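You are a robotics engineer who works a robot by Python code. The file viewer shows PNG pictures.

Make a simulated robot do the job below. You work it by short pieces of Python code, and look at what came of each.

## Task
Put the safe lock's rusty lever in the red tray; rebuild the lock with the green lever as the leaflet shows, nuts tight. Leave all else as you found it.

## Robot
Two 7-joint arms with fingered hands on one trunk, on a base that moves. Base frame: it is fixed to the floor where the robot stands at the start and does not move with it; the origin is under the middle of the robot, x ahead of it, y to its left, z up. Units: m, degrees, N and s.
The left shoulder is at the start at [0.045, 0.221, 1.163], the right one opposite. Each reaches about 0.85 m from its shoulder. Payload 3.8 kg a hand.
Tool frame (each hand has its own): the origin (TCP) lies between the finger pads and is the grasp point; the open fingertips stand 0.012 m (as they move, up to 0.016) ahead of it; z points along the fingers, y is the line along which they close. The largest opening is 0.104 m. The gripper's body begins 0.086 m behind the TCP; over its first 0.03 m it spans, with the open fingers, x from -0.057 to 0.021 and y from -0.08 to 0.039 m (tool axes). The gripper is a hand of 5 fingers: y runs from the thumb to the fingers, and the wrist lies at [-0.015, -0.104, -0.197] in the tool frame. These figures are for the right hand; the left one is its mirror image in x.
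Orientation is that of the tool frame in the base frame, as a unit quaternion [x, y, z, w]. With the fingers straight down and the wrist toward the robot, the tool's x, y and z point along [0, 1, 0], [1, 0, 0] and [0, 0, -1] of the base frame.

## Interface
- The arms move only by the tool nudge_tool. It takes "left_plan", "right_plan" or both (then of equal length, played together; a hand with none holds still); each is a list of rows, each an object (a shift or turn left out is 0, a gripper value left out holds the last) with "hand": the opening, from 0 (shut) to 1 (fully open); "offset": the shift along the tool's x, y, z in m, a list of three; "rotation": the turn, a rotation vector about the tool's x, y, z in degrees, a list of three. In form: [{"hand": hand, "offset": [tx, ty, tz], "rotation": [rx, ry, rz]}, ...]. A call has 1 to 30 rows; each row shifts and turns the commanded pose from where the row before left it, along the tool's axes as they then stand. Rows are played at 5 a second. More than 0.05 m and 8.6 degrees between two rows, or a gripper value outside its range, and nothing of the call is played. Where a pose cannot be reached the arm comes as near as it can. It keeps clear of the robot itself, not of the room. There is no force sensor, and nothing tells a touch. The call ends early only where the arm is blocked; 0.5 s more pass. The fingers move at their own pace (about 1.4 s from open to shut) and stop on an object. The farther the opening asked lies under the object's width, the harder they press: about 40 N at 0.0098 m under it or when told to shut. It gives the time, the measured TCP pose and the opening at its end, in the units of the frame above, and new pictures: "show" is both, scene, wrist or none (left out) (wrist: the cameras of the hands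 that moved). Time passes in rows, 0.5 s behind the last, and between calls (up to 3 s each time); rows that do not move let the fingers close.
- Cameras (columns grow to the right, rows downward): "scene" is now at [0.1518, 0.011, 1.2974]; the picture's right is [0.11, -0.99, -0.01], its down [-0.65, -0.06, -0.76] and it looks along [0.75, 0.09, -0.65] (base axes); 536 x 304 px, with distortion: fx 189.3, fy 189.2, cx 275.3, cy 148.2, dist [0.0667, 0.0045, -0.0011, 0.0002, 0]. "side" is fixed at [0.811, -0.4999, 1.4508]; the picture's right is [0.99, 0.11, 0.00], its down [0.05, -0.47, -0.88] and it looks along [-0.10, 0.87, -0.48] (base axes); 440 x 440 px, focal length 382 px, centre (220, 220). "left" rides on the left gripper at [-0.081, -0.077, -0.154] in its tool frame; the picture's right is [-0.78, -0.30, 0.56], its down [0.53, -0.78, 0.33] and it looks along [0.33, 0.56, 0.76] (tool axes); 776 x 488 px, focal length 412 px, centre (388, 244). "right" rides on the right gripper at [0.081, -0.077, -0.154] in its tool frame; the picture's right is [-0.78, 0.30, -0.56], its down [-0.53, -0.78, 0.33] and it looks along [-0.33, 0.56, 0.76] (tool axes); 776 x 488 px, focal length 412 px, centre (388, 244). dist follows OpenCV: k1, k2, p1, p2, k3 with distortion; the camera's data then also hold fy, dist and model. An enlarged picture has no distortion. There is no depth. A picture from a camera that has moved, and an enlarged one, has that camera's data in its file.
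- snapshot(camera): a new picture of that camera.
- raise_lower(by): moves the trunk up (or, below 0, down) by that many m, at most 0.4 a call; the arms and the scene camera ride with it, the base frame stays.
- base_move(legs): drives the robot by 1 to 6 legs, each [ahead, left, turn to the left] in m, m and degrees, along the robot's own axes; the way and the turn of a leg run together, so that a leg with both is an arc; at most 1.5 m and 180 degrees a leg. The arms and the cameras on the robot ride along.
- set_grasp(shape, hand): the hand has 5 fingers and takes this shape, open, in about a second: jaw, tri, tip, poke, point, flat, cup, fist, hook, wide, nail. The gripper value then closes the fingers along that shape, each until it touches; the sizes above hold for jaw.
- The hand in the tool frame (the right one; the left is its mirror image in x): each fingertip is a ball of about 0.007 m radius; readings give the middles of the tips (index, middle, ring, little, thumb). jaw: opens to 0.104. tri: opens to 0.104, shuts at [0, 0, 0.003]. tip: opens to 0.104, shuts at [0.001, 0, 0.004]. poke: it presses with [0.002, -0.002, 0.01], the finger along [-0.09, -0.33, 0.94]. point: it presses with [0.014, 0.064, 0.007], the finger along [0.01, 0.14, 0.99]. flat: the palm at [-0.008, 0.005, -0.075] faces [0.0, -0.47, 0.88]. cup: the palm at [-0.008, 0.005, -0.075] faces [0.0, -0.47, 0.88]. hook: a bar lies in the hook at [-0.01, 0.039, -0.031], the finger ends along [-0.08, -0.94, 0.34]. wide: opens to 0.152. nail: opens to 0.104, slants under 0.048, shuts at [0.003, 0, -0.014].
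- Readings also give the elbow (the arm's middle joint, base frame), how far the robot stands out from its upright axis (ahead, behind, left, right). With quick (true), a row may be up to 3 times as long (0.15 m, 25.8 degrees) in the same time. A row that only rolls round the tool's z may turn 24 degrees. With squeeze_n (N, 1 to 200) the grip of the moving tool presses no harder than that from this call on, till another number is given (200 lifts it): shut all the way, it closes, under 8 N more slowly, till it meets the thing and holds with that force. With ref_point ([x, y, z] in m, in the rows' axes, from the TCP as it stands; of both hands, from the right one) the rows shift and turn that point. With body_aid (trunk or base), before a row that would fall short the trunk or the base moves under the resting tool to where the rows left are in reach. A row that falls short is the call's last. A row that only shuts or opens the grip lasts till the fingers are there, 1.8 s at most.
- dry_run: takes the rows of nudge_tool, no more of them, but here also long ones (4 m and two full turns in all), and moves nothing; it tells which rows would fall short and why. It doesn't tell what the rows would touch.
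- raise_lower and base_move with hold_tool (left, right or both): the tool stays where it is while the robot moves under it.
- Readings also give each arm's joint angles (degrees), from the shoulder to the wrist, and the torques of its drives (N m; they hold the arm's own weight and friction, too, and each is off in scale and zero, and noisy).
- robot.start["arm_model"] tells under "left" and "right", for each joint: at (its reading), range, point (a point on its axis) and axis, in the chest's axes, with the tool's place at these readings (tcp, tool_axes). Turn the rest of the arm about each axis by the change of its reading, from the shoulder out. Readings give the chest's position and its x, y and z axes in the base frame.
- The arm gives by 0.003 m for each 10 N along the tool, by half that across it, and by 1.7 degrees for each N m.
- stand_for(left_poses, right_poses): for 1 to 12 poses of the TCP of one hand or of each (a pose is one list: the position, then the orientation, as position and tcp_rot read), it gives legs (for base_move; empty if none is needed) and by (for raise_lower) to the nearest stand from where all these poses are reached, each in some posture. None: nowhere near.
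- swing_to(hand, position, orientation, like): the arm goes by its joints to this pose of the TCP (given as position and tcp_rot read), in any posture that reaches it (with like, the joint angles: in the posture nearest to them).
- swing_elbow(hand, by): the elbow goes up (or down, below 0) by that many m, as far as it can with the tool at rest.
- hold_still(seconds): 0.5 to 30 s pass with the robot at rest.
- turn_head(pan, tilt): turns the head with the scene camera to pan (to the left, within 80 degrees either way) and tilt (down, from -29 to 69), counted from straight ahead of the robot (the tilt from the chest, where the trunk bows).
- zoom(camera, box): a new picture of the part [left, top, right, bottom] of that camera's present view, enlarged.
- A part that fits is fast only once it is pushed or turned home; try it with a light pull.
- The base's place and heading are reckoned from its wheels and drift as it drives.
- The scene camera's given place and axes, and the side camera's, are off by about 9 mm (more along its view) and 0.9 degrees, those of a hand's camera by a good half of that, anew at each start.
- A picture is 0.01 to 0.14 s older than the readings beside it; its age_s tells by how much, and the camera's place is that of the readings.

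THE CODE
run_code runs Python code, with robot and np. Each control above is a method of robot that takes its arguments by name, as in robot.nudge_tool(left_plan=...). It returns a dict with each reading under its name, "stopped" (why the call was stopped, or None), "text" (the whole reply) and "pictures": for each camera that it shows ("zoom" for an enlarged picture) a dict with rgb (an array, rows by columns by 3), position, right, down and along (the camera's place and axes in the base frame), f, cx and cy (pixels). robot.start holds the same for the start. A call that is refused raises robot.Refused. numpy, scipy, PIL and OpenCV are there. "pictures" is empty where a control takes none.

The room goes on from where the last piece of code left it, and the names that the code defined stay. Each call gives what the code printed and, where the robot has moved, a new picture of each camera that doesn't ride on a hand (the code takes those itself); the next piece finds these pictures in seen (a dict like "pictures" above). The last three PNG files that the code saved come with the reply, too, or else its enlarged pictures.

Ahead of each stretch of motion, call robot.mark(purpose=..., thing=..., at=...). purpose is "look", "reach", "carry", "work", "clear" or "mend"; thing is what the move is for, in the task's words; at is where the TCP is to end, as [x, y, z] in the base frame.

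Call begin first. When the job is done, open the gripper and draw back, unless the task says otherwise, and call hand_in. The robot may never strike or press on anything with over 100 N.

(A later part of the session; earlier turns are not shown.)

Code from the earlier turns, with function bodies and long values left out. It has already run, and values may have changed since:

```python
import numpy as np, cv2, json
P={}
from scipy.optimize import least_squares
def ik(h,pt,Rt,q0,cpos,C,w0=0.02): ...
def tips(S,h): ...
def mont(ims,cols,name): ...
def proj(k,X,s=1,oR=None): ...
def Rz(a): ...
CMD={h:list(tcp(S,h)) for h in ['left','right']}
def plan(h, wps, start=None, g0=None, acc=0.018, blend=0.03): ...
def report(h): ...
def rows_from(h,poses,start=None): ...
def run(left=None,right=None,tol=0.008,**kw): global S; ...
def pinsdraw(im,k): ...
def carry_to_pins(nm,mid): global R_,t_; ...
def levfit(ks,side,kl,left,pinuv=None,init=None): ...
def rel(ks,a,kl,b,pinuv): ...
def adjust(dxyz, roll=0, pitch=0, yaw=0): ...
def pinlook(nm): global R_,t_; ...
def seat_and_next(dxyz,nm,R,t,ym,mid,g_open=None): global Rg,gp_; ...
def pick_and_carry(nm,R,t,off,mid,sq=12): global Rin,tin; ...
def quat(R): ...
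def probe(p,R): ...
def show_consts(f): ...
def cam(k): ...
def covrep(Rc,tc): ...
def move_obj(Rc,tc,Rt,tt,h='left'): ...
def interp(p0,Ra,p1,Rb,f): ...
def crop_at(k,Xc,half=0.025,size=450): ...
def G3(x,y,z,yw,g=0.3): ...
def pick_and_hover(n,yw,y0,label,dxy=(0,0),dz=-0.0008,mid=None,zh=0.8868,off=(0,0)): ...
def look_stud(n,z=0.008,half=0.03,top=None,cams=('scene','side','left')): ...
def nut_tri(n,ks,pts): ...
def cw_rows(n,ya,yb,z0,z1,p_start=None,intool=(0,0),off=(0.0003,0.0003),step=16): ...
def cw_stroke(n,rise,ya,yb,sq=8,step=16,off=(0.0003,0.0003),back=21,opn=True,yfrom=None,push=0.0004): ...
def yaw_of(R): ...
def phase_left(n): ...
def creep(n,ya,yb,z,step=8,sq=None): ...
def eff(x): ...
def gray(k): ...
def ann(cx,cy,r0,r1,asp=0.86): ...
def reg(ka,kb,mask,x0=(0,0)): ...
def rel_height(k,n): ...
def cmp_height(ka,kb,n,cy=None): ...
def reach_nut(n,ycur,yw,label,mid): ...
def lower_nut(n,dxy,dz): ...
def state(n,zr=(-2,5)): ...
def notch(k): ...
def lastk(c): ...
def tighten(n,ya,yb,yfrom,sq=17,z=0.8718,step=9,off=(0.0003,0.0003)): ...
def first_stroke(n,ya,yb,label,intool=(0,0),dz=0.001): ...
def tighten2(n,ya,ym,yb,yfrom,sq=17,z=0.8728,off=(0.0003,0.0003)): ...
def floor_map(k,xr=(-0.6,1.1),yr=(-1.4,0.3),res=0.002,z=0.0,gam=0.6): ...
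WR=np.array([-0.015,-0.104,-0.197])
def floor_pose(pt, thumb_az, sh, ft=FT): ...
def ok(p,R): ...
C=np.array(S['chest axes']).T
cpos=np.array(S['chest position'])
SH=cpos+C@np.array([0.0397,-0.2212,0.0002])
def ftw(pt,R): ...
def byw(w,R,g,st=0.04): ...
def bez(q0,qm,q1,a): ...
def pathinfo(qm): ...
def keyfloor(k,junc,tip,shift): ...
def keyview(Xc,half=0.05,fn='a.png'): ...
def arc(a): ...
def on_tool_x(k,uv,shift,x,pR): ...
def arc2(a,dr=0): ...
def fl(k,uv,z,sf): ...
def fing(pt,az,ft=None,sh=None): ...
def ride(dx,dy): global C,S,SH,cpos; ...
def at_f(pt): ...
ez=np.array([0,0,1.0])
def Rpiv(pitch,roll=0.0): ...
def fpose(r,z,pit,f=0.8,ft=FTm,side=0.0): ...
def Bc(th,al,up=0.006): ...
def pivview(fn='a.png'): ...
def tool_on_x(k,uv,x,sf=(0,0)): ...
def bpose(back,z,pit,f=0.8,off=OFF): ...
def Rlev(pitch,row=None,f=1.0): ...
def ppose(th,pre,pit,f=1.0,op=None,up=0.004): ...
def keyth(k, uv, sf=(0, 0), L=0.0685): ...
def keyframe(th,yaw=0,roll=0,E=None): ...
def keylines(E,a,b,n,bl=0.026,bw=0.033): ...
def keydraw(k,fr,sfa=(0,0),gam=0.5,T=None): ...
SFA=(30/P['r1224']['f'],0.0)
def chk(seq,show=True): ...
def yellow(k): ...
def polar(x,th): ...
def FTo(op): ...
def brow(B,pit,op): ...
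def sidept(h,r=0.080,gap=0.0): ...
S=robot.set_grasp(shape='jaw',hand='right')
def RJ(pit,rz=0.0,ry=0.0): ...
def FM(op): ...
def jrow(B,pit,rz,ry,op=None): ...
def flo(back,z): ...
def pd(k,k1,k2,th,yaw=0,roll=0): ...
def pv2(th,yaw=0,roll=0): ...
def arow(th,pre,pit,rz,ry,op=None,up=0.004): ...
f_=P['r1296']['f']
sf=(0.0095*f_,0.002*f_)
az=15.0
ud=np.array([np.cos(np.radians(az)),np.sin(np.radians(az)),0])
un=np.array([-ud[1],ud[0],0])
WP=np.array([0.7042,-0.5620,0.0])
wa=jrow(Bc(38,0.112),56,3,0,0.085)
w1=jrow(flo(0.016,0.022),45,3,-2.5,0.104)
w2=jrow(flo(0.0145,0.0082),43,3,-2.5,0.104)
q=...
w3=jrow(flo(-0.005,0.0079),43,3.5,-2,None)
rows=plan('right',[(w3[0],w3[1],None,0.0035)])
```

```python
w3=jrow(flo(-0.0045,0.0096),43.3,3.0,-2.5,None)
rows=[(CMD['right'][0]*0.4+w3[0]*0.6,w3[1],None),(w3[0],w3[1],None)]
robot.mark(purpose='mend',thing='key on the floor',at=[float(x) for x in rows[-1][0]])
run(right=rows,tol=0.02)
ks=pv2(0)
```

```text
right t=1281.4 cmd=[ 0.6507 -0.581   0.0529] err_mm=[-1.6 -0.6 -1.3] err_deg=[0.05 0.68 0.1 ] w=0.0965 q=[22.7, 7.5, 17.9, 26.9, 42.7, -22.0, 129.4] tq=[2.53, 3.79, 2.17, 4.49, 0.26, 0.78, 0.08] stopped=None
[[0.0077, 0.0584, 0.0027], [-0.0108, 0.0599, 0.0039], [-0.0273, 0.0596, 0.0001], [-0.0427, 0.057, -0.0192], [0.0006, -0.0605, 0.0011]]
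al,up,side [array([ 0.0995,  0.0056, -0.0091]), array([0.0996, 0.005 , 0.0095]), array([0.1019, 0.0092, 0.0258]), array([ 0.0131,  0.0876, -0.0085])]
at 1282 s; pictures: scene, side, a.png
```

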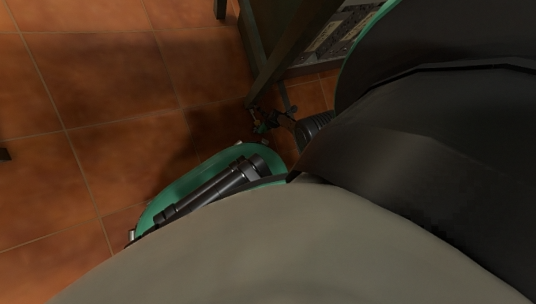

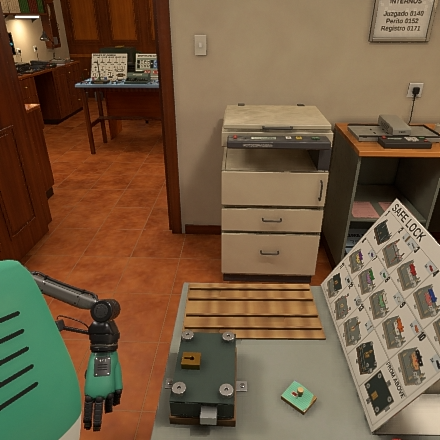

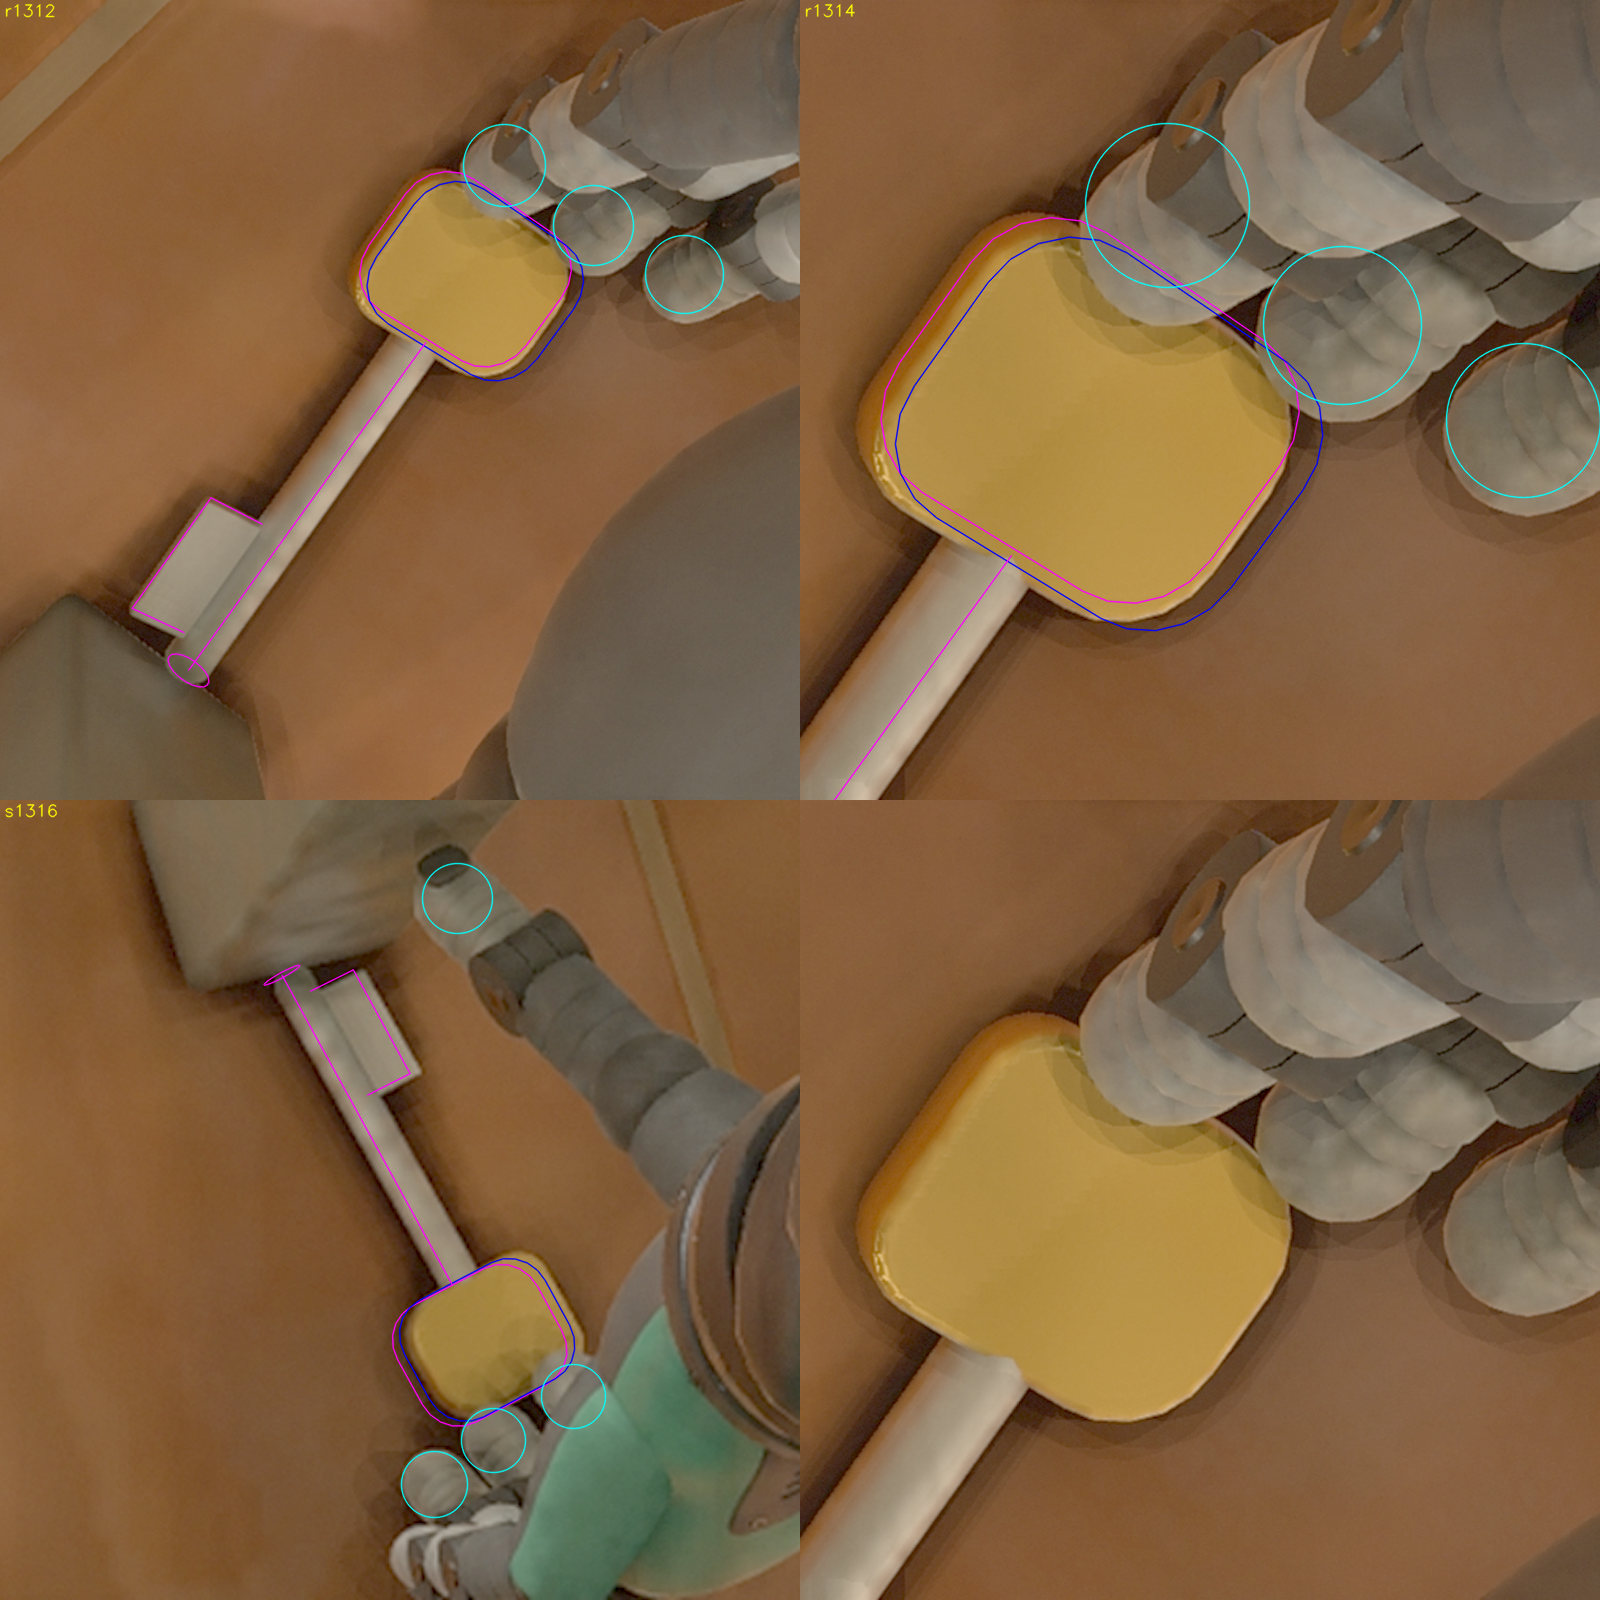

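```python
S=robot.hold_still(seconds=0.5); report('right'); ks=pv2(0)
```

```text
right t=1283.8 cmd=[ 0.6507 -0.581   0.0529] err_mm=[-3.  -0.3 -0.3] err_deg=[0.05 0.68 0.1 ] w=0.0996 q=[22.6, 7.5, 18.0, 27.0, 42.5, -22.0, 129.6] tq=[3.51, 4.73, 2.08, 4.37, 0.27, 0.89, 0.01] stopped=None
[[0.0058, 0.0512, 0.0041], [-0.0107, 0.0591, 0.0034], [-0.0273, 0.0596, 0.0001], [-0.0427, 0.057, -0.0192], [-0.0004, -0.0605, 0.002]]
al,up,side [array([ 0.0945,  0.0106, -0.0069]), array([0.1006, 0.0069, 0.01  ]), array([0.1031, 0.0102, 0.0264]), array([ 0.0137,  0.088 , -0.0068])]
at 1284 s; pictures: scene, side, a.png
```

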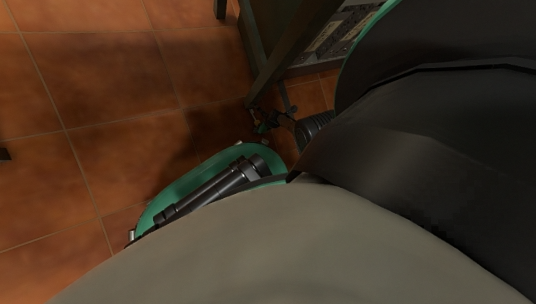

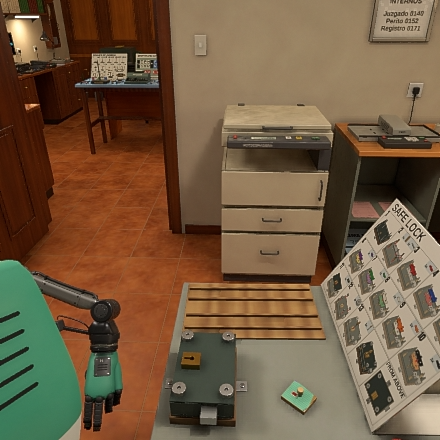

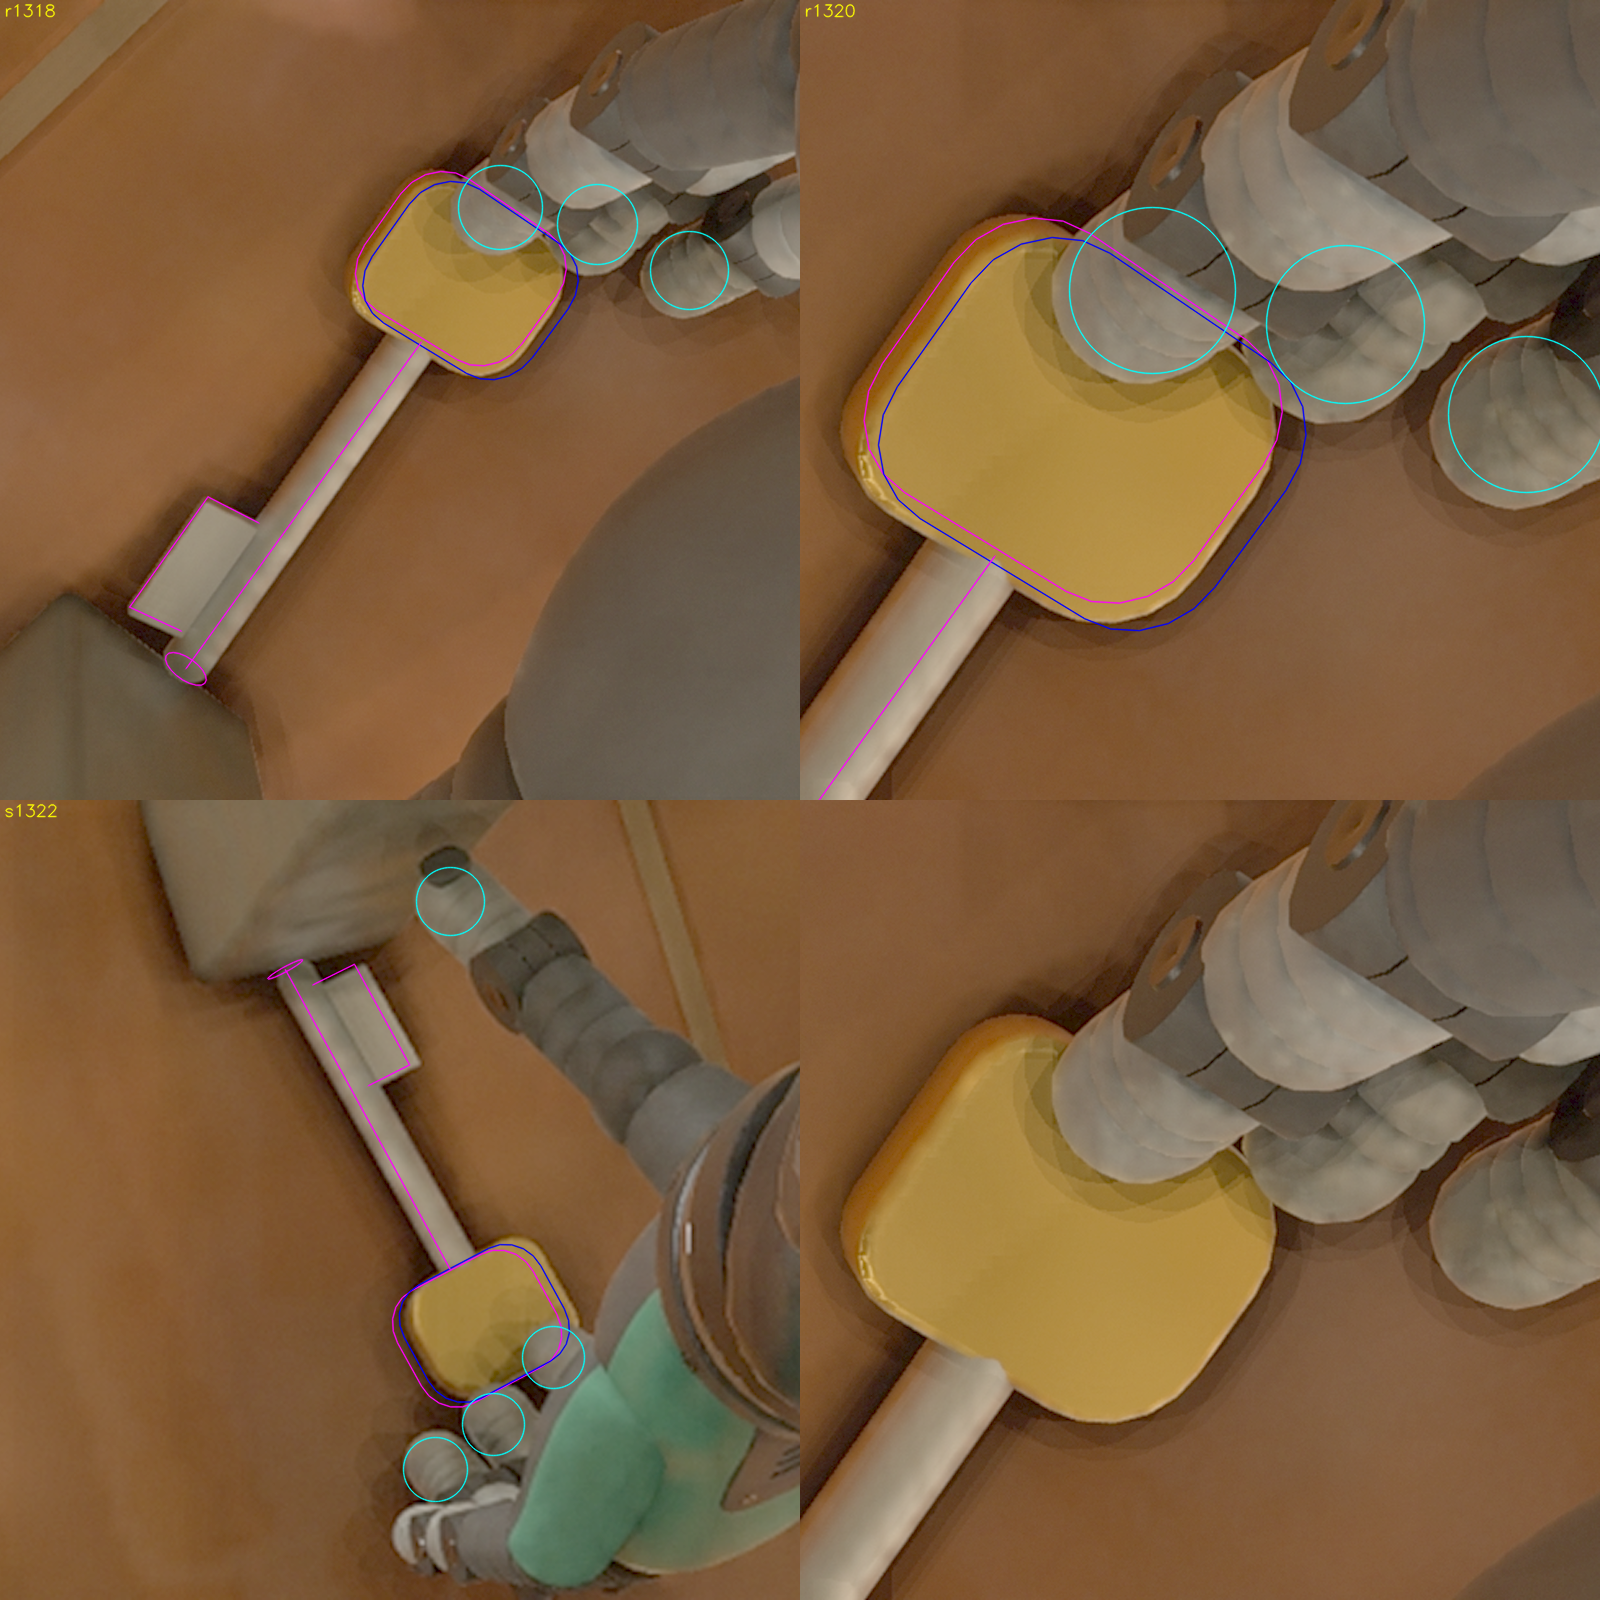

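```python
wA=jrow(flo(0.001,0.0125),43.3,3,-2.5); wB=jrow(flo(0.004,0.019),43.3,3,-2.5); wC=jrow(flo(0.0075,0.015),43.3,3,-2.5); wD=jrow(flo(0.007,0.0086),43.3,3,-2.5)
rows=plan('right',[(w[0],w[1],None,0.005) for w in (wA,wB,wC,wD)],blend=0.002); print(len(rows))
robot.mark(purpose='mend',thing='key on the floor',at=[float(x) for x in rows[-1][0]])
run(right=rows,tol=0.02)
ks=pv2(0)
```

```text
6
right t=1285.5 cmd=[ 0.6396 -0.584   0.0519] err_mm=[ 0.5  0.  -0.2] err_deg=[ 0.14 -0.04  0.08] w=0.1032 q=[21.8, 7.4, 18.3, 26.7, 46.2, -21.0, 125.6] tq=[0.01, 4.43, 1.61, 1.86, -0.18, -0.1, 0.14] stopped=None
[[0.0058, 0.0578, 0.003], [-0.0107, 0.0591, 0.0034], [-0.0273, 0.0596, 0.0001], [-0.0427, 0.057, -0.0192], [-0.0004, -0.0605, 0.002]]
al,up,side [array([ 0.1076,  0.0055, -0.0073]), array([0.1082, 0.0055, 0.0093]), array([0.1107, 0.0087, 0.0257]), array([ 0.0223,  0.0877, -0.0074])]
at 1285 s; pictures: scene, side, a.png
```

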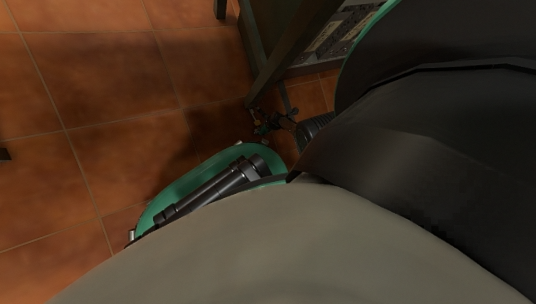

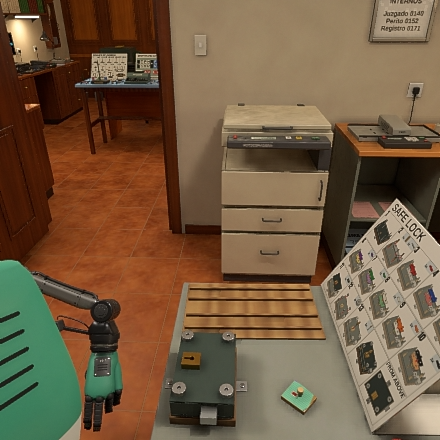

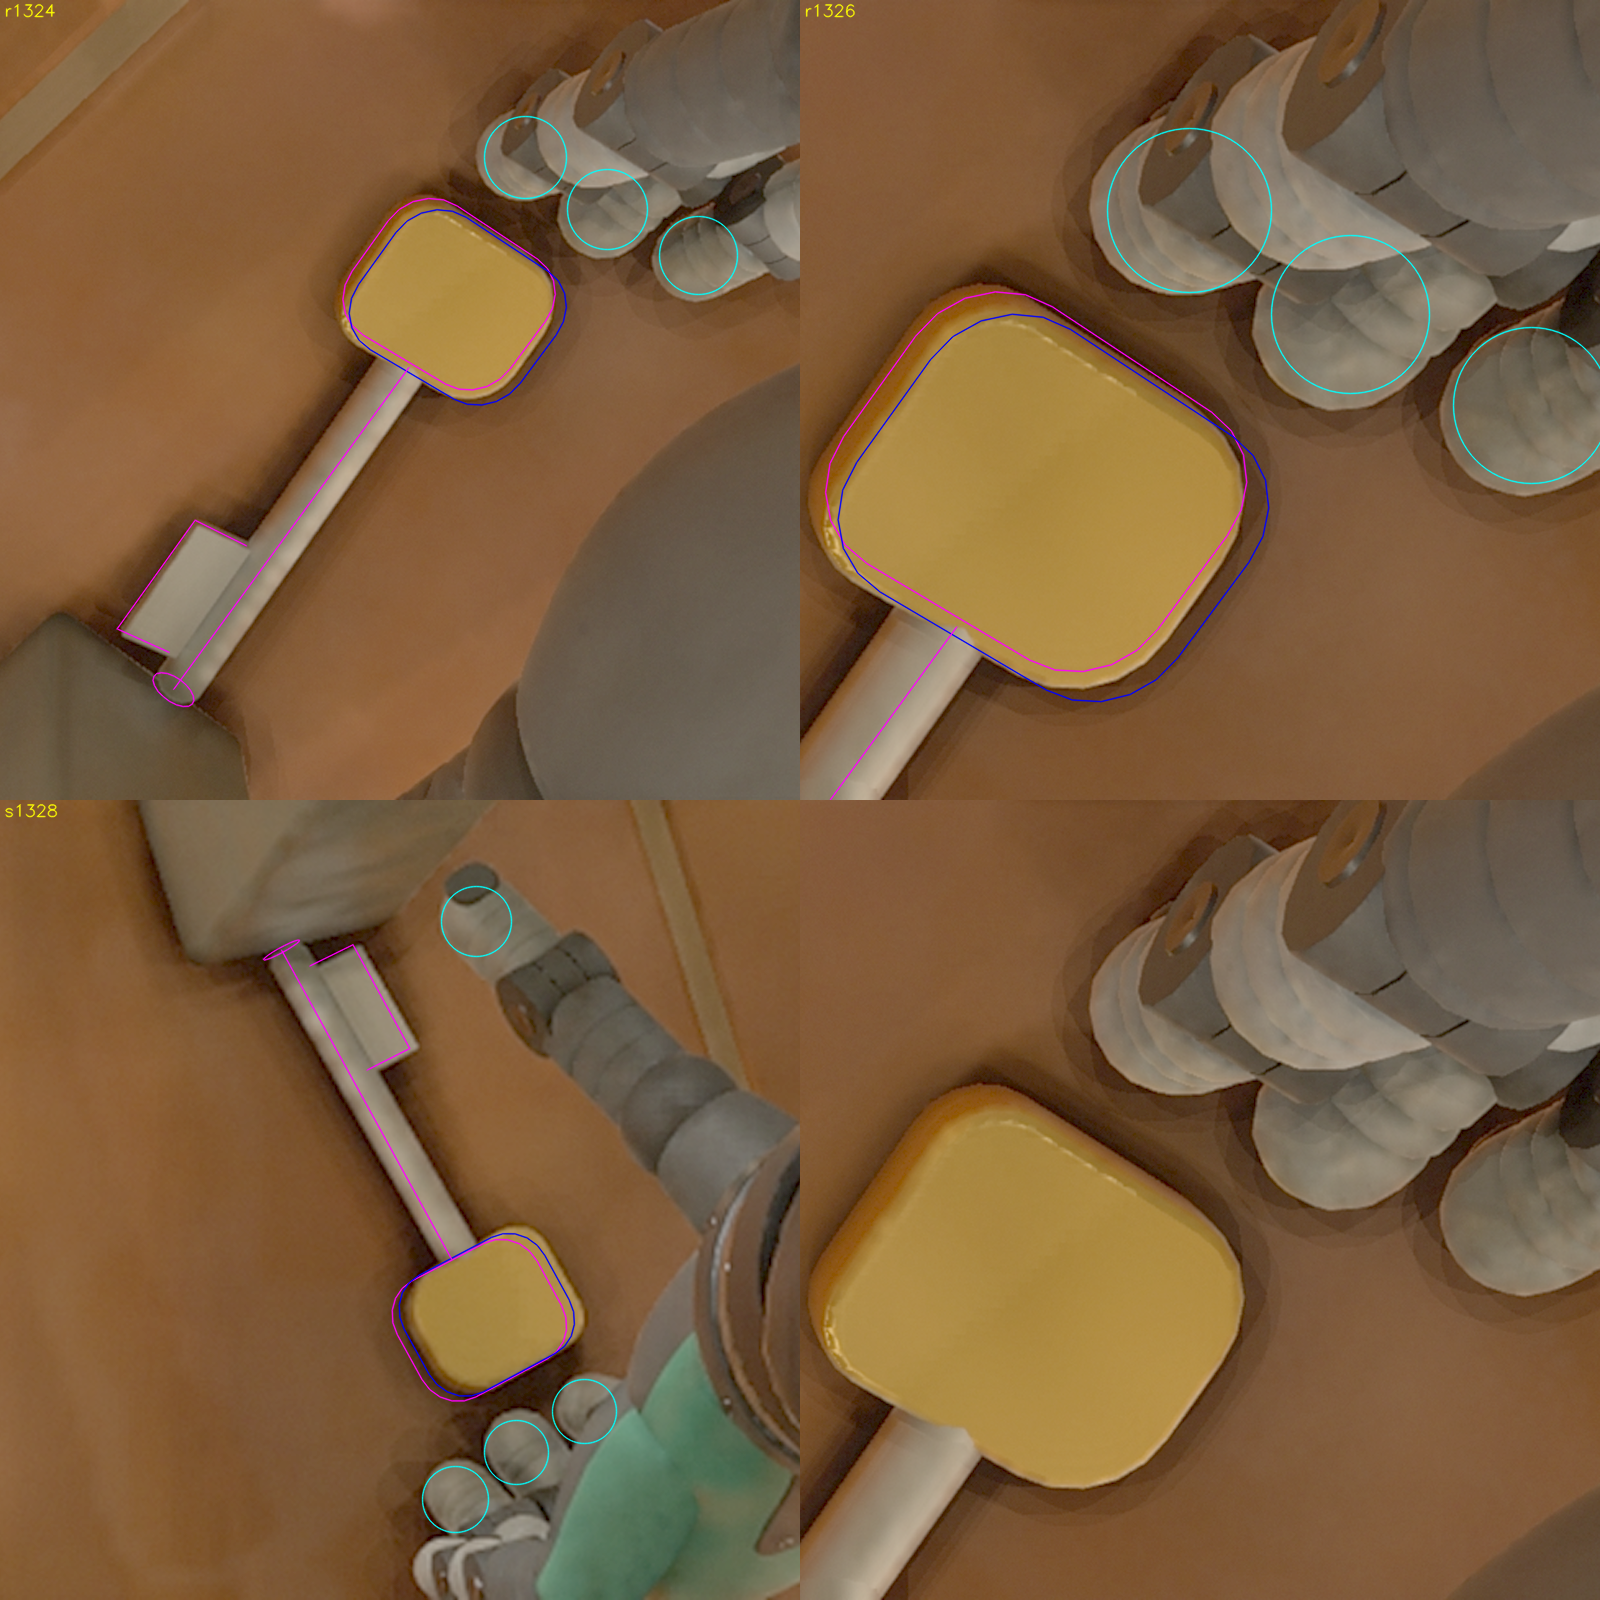

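```python
WP=WP-un*0.0015+ud*0.0005
w3=jrow(flo(-0.0045,0.0083),43.3,3,-2.5,None)
rows=plan('right',[(w3[0],w3[1],None,0.003)]); print(len(rows))
robot.mark(purpose='mend',thing='key on the floor',at=[float(x) for x in rows[-1][0]])
run(right=rows,tol=0.02)
ks=pv2(0)
```

```text
5
right t=1286.7 cmd=[ 0.6516 -0.5824  0.0516] err_mm=[-3.2 -0.4 -1.7] err_deg=[0.17 0.59 0.06] w=0.1039 q=[25.0, 8.2, 18.4, 22.3, 46.6, -20.6, 124.5] tq=[2.87, 5.1, 1.47, 3.03, -0.08, 0.77, 0.1] stopped=None
[[0.0047, 0.0583, 0.003], [-0.0115, 0.0589, 0.0039], [-0.0273, 0.0596, 0.0001], [-0.0427, 0.057, -0.0192], [-0.0004, -0.0605, 0.002]]
al,up,side [array([ 0.1006,  0.0039, -0.0055]), array([0.1003, 0.004 , 0.0108]), array([0.1032, 0.0075, 0.0264]), array([ 0.014 ,  0.0854, -0.007 ])]
at 1287 s; pictures: scene, side, a.png
```

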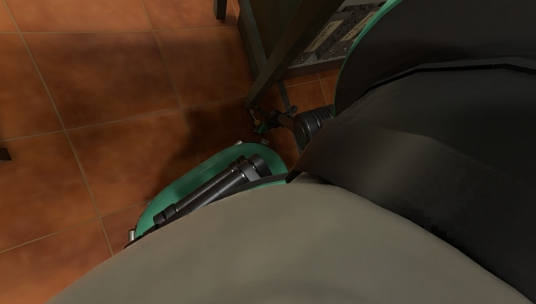

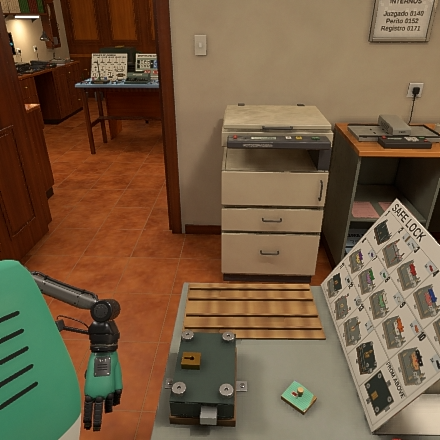

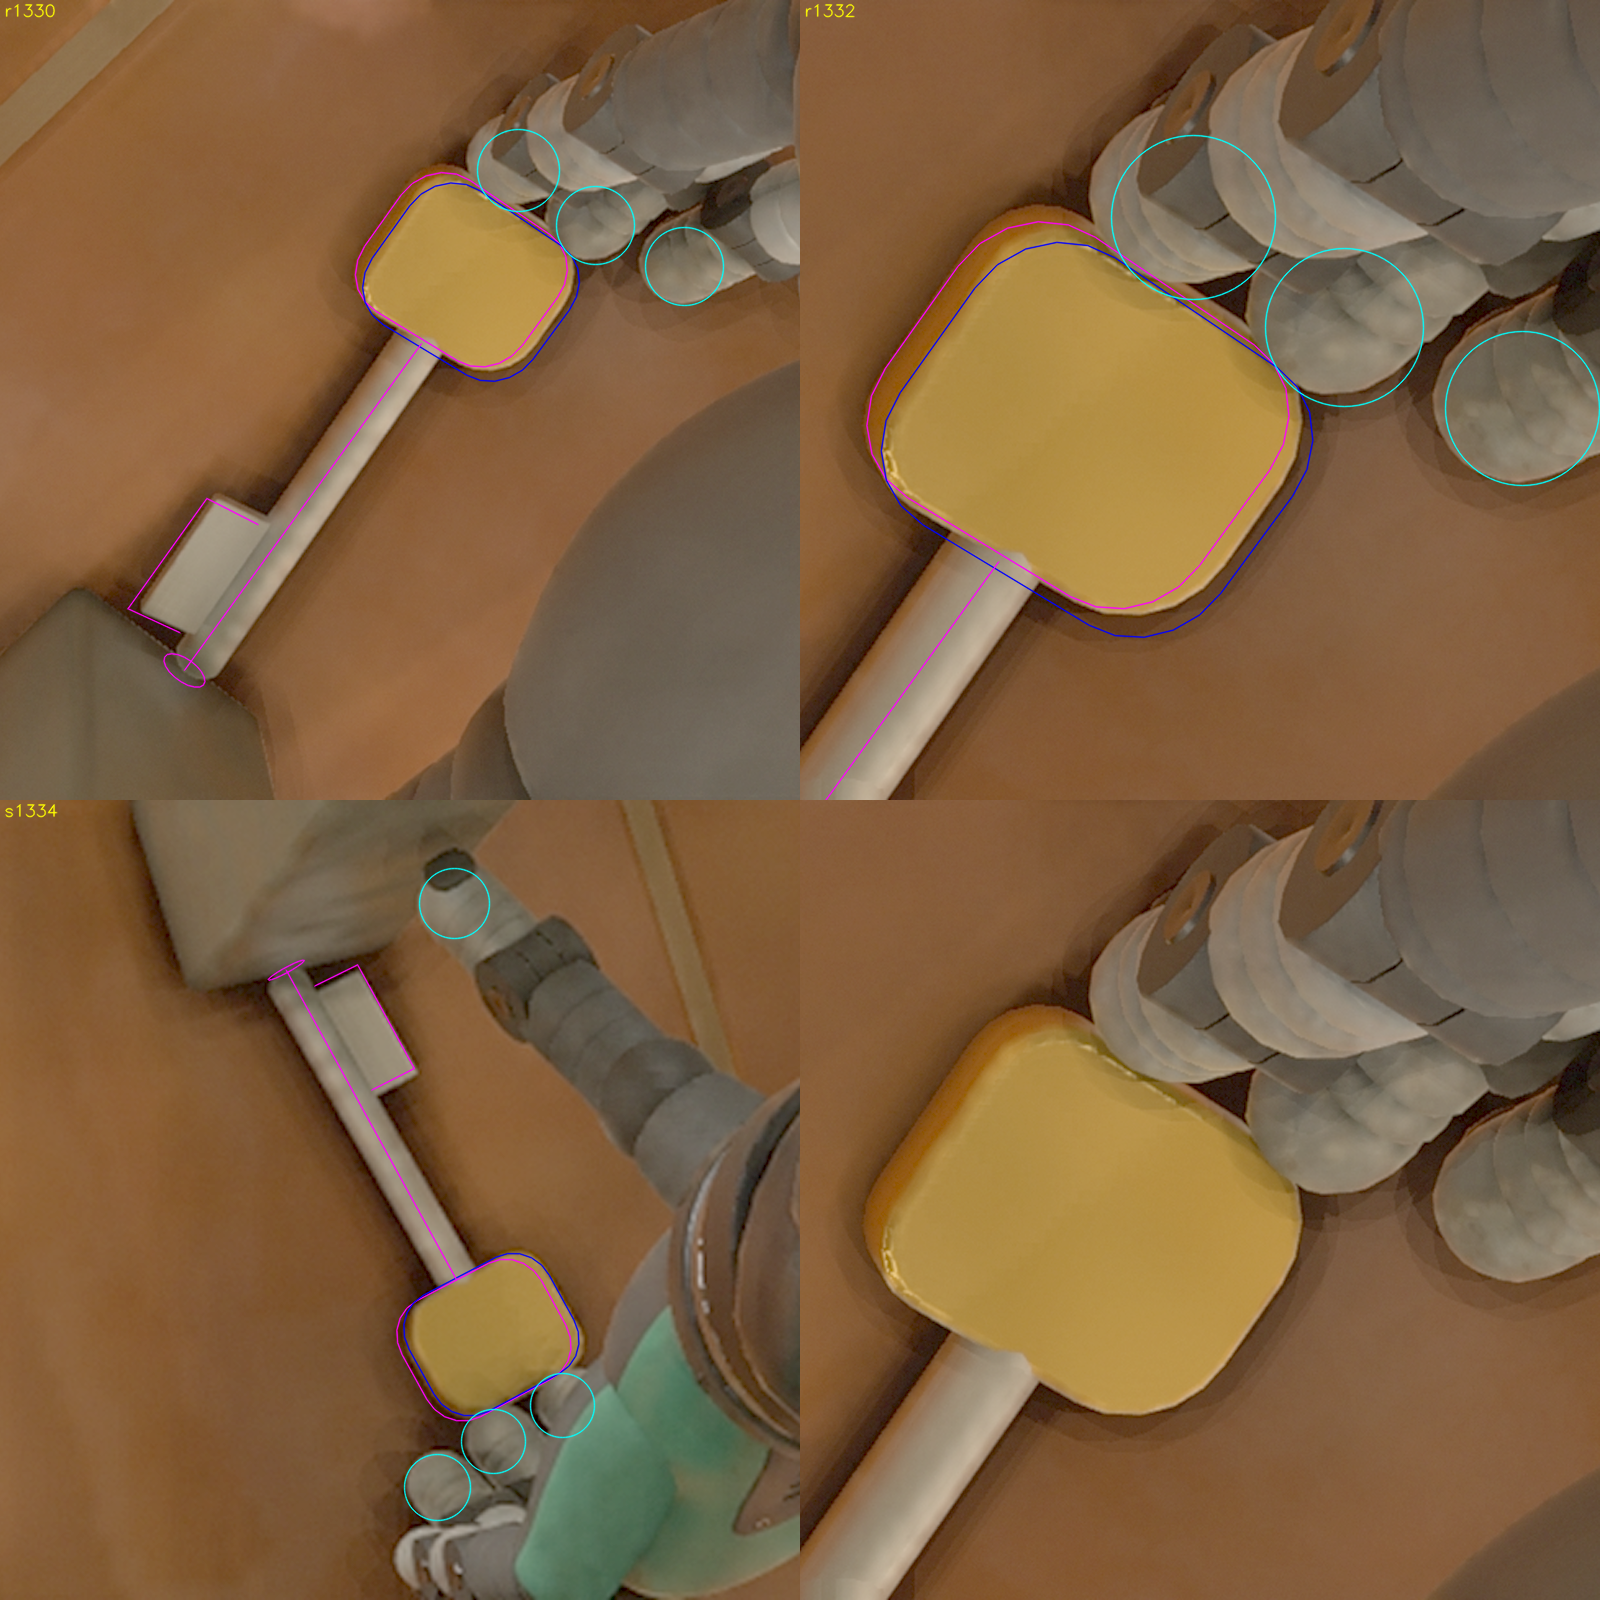

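```python
seq=[(0.4,0.005,44,3,-2.5),(1.6,0.0054,45.5,3,-2.5),(3.7,0.0055,47.5,3,-2.5),(6.5,0.0054,49.5,3,-2.5),(10,0.0053,51.5,3,-2.5),(14,0.0052,53.5,3,-2.5),(18,0.005,55.3,3,-2.5),(22,0.005,57,3,-2.5),(26,0.005,58.3,3,-2.5),(29,0.005,59.2,3,-2.5),(30.5,0.005,59.6,3,-2.5)]
rows=[arow(*s) for s in seq]
robot.mark(purpose='mend',thing='key on the floor',at=[float(x) for x in rows[-1][0]])
run(right=rows,tol=0.02)
ks=pv2(32,0)
```

```text
right t=1289.3 cmd=[ 0.6518 -0.5823  0.1084] err_mm=[-3.8 -3.  -2.5] err_deg=[-0.25  0.88  0.01] w=0.1018 q=[4.7, 3.3, 20.0, 51.7, 72.0, -19.8, 103.2] tq=[2.02, 4.23, 2.47, 6.48, 0.61, 0.71, 0.06] stopped=None
[[0.0059, 0.0574, 0.003], [-0.0116, 0.0586, 0.0029], [-0.0273, 0.0596, 0.0001], [-0.0427, 0.057, -0.0192], [-0.0004, -0.0605, 0.002]]
al,up,side [array([ 0.1002, -0.0018, -0.0092]), array([ 0.1011, -0.0021,  0.0083]), array([ 0.1046, -0.0023,  0.0239]), array([ 0.1028,  0.1163, -0.0091])]
at 1289 s; pictures: scene, side, a.png
```

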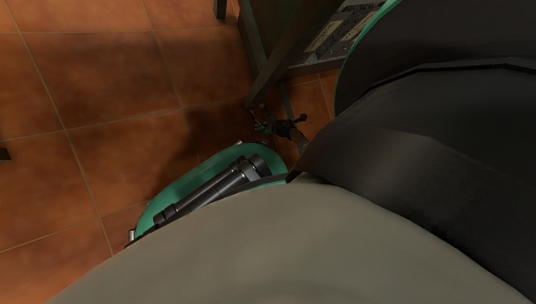

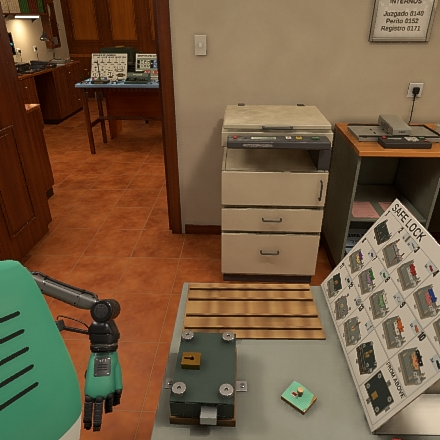

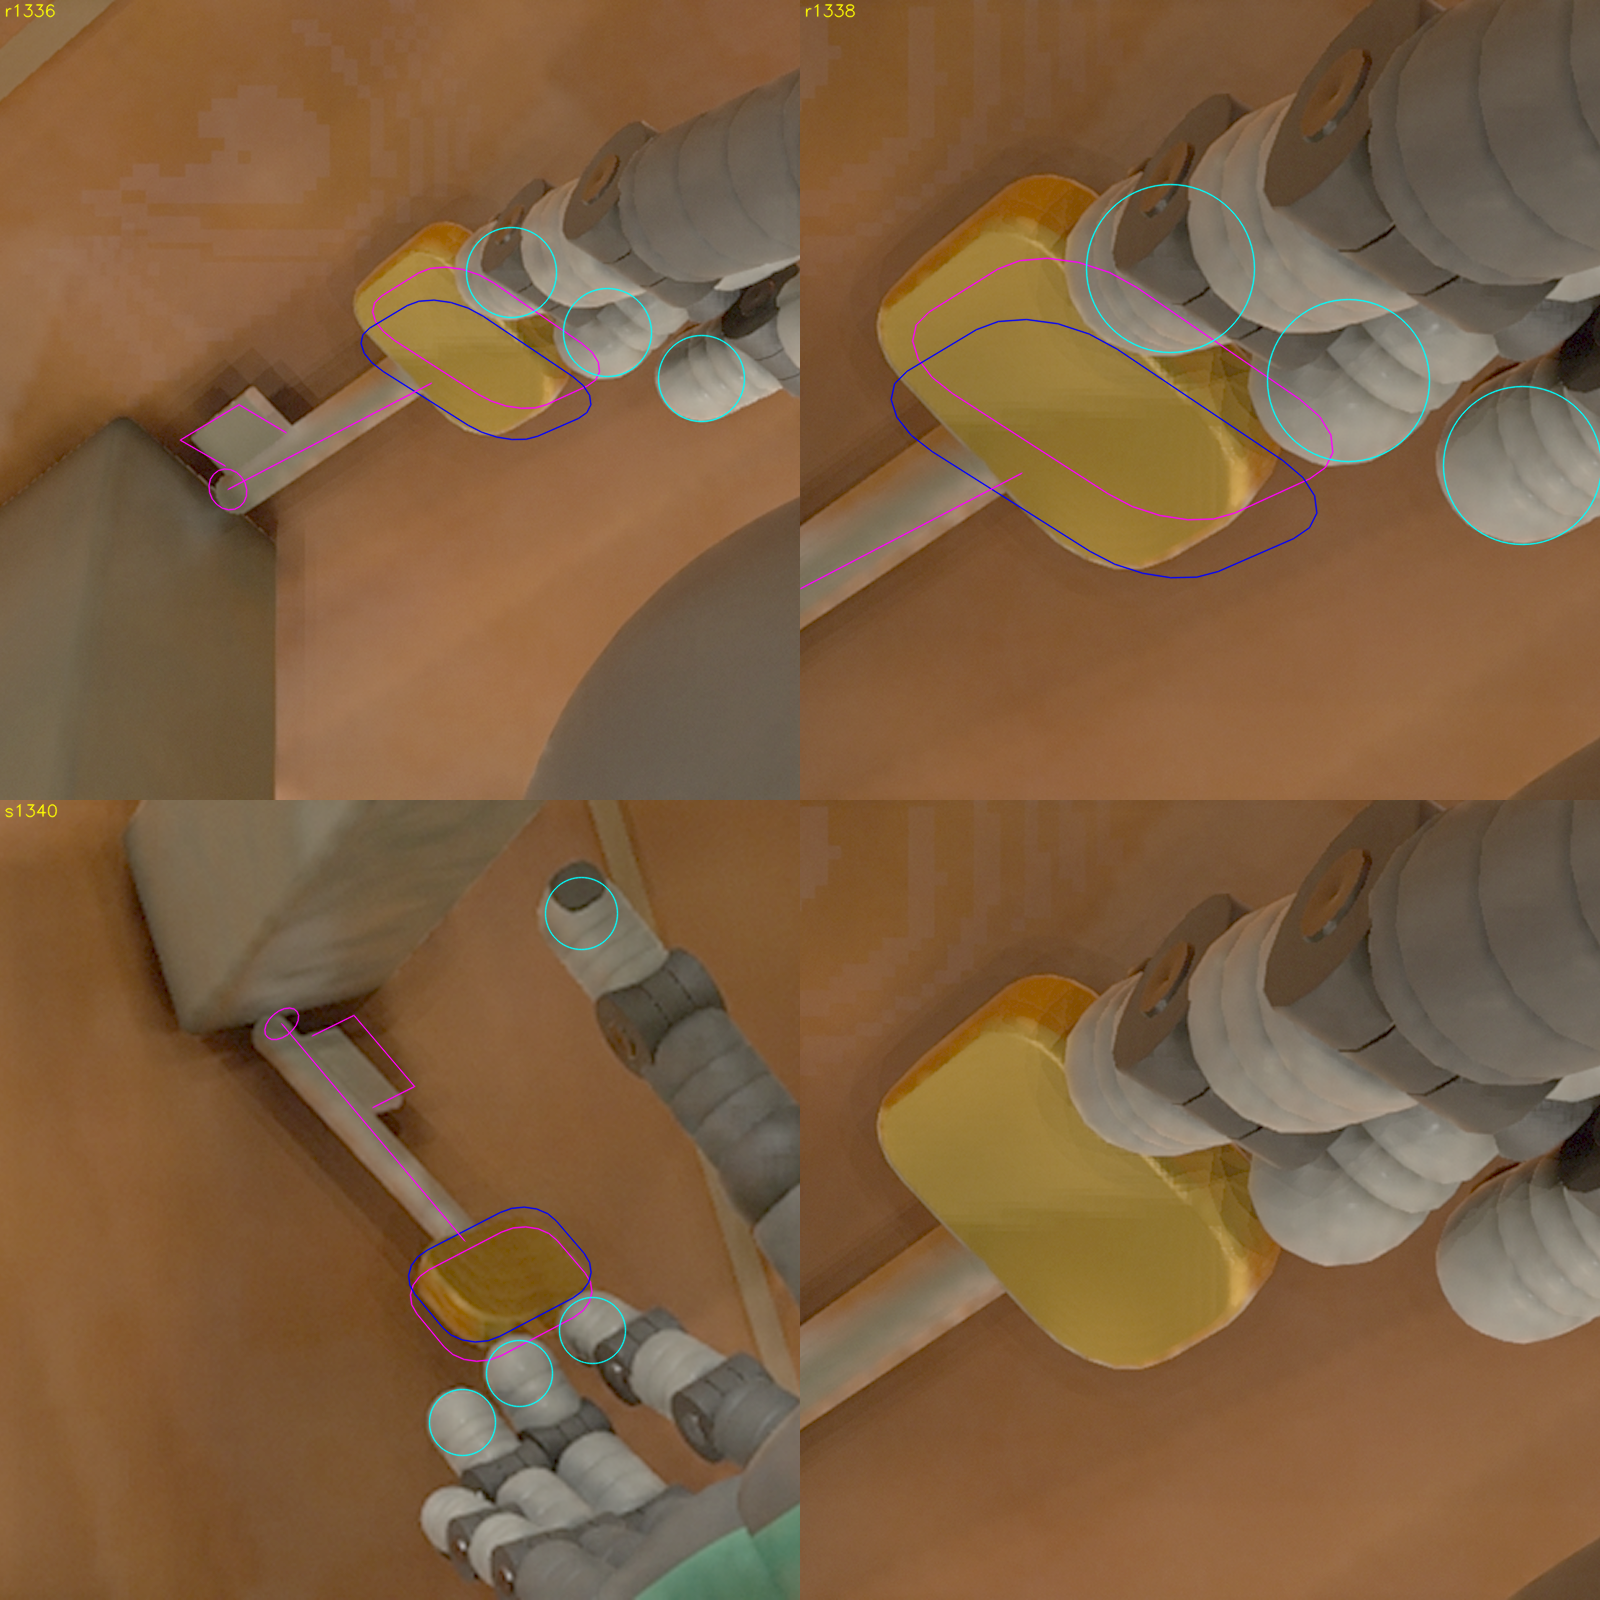

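```python
from scipy.spatial import ConvexHull
def keyfit(k1,sil,k,tipuv,x0,sfa,extra=None):
    sil=np.array(sil,float); f1=P[k1]['f']; f0=P[k]['f']
    def fr_(x):
        t=np.radians(x[0]); E=WP-ud*0.004*np.sin(t)+ez*0.004*np.cos(t)+un*x[3]*0.001+ud*x[4]*0.001
        return keyframe(x[0],x[1],x[2],E=E)
    def res(x):
        fr=fr_(x); L=keylines(*fr,bl=0.0255,bw=0.0325); pts=proj(k1,np.array(L[0]+L[1]))+np.array(sfa)*f1
        eq=ConvexHull(pts).equations; r=list((sil@eq[:,:2].T+eq[:,2]).max(1)/f1*0.2*1000)
        r+=list((proj(k,fr[0])+np.array(sfa)*f0-tipuv)/f0*0.26*1000*0.7)
        r+=[x[4]*0.3]
        if extra:
            for kk,(aa,bb,nn),uv in extra:
                X=fr[0]+fr[1]*aa+fr[2]*bb+fr[3]*nn; ff=P[kk]['f']; s=np.array(sfa)*ff if kk[0]=='r' else 0
                r+=list((proj(kk,X)+s-uv)/ff*np.linalg.norm(X-np.array(P[kk]['position']))*1000*0.5)
        return np.array(r)
    s=least_squares(res,x0); fr=fr_(s.x); T=tips(S,'right')
    print('th,yaw,roll,dside,dal',np.round(s.x,1),'rms',np.round(np.sqrt(np.mean(s.fun**2)),2))
    for nm,i in (('index',0),('middle',1),('ring',2),('thumb',4)):
        v=T[i]-fr[0]; print(nm,'al,up,side',np.round([v@fr[1],-v@fr[3],-v@fr[2]],4))
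    return fr
def pdf(ks,fr,sfa):
    T=tips(S,'right'); k,k1,k2=ks
    mont([keydraw(k,fr,sfa,T=T[:3]),keydraw(k1,fr,sfa,T=T[:3]),keydraw(k2,fr,T=T[[0,1,2,4]])],3,'a.png')
f1=P[ks[1]]['f']; sfa=(SFA[0]-14/f1,2/f1)
fr=keyfit(ks[1],[(78,335),(240,175),(330,568),(478,455),(110,385),(240,517),(110,270),(190,197),(380,553),(445,505),(290,193)],ks[0],np.array([232,494]),[30,-2,-15,2,0],sfa,extra=[(ks[0],(0.028,0.014,0.0015),np.array([250,387]))])
pdf(ks,fr,sfa)
```

```text
th,yaw,roll,dside,dal [ 29.6  -3.7 -19.6   2.6  -0.3] rms 0.21
index al,up,side [ 0.1006  0.004  -0.0041]
middle al,up,side [ 0.1003 -0.0021  0.0123]
ring al,up,side [ 0.1028 -0.0074  0.0272]
thumb al,up,side [0.0982 0.1153 0.0353]
at 1289 s; pictures: none, as the robot has not moved
```

```python
WP2=WP+un*0.0026
def swing(row,dA):
    Q=Rz(dA); p,R,g=row; return WP2+Q@(p-WP2),Q@R,g
n=8; fs=np.array([0.06,0.18,0.33,0.49,0.65,0.8,0.93,1.0])
seq=[(30.5+17.5*f,0.005+0.0003*f,59.6+2.4*f,3+6*f,-2.5+1.5*f) for f in fs]
rows=[swing(arow(*s),-9*f) for s,f in zip(seq,fs)]
q=np.array(S['right_joint angles'],float)
for p,R,g in rows[1::2]:
    q,e=ik('right',p,R,q,cpos,C); print(np.round(q),round(e,2),round(np.linalg.norm(p+R@WR-SH),4),np.round(p+R@np.array([0,-0.06,0.003]),3),np.round(p+R@WR,3))
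dr=robot.dry_run(right_plan=rows_from('right',rows)); print(dr['text'][:300])
```

```text
[  4.   2.  21.  54.  73. -20. 104.] 0.0 0.5809 [ 0.686 -0.578  0.163] [ 0.538 -0.609  0.302]
[  3.   1.  22.  57.  70. -20. 110.] 0.01 0.5748 [ 0.69 -0.58  0.17] [ 0.539 -0.604  0.307]
[  3.  -1.  23.  59.  68. -20. 115.] 0.01 0.5697 [ 0.694 -0.582  0.176] [ 0.54  -0.599  0.311]
[  2.  -2.  24.  60.  67. -20. 118.] 0.0 0.5668 [ 0.696 -0.584  0.18 ] [ 0.541 -0.596  0.314]
every row is in reach
right fingertips at the last pose, as now bent (base frame): [[0.641, -0.578, 0.076], [0.639, -0.561, 0.078], [0.635, -0.544, 0.08], [0.619, -0.532, 0.094], [0.695, -0.585, 0.18]]
at 1289 s; pictures: scene, side
```

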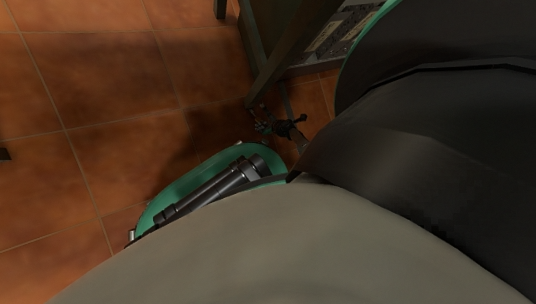

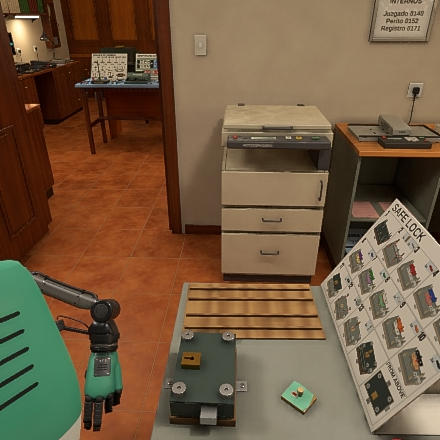

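```python
seq=[(30.5+17.5*f,0.005+0.0003*f,59.6+3.9*f,3+6*f,-2.5+1.5*f) for f in fs]
rows=[swing(arow(*s),-9*f) for s,f in zip(seq,fs)]
robot.mark(purpose='mend',thing='key on the floor',at=[float(x) for x in rows[-1][0]])
run(right=rows,tol=0.02)
# new frame
Q=Rz(-9); WP=WP2+Q@(WP-WP2); ud=Q@ud; un=Q@un
ks=pv2(48,-3,-12); print(ks)
```

```text
right t=1291.4 cmd=[ 0.6636 -0.5782  0.1294] err_mm=[-6.4 -2.8 -2.9] err_deg=[0.19 1.2  0.42] w=0.1018 q=[0.7, 1.3, 18.8, 59.6, 74.5, -17.2, 115.9] tq=[2.16, 4.23, 2.16, 6.69, 0.4, 0.78, 0.1] stopped=None
[[0.0059, 0.0574, 0.003], [-0.0105, 0.0573, 0.0039], [-0.0273, 0.0596, 0.0001], [-0.0427, 0.057, -0.0192], [-0.0004, -0.0605, 0.002]]
al,up,side [array([ 0.1   , -0.0044, -0.0092]), array([ 0.1005, -0.0017,  0.007 ]), array([ 0.1046, -0.0028,  0.0238]), array([ 0.1416,  0.1054, -0.0217])]
('r1342', 'r1344', 's1346')
at 1292 s; pictures: scene, side, a.png
```

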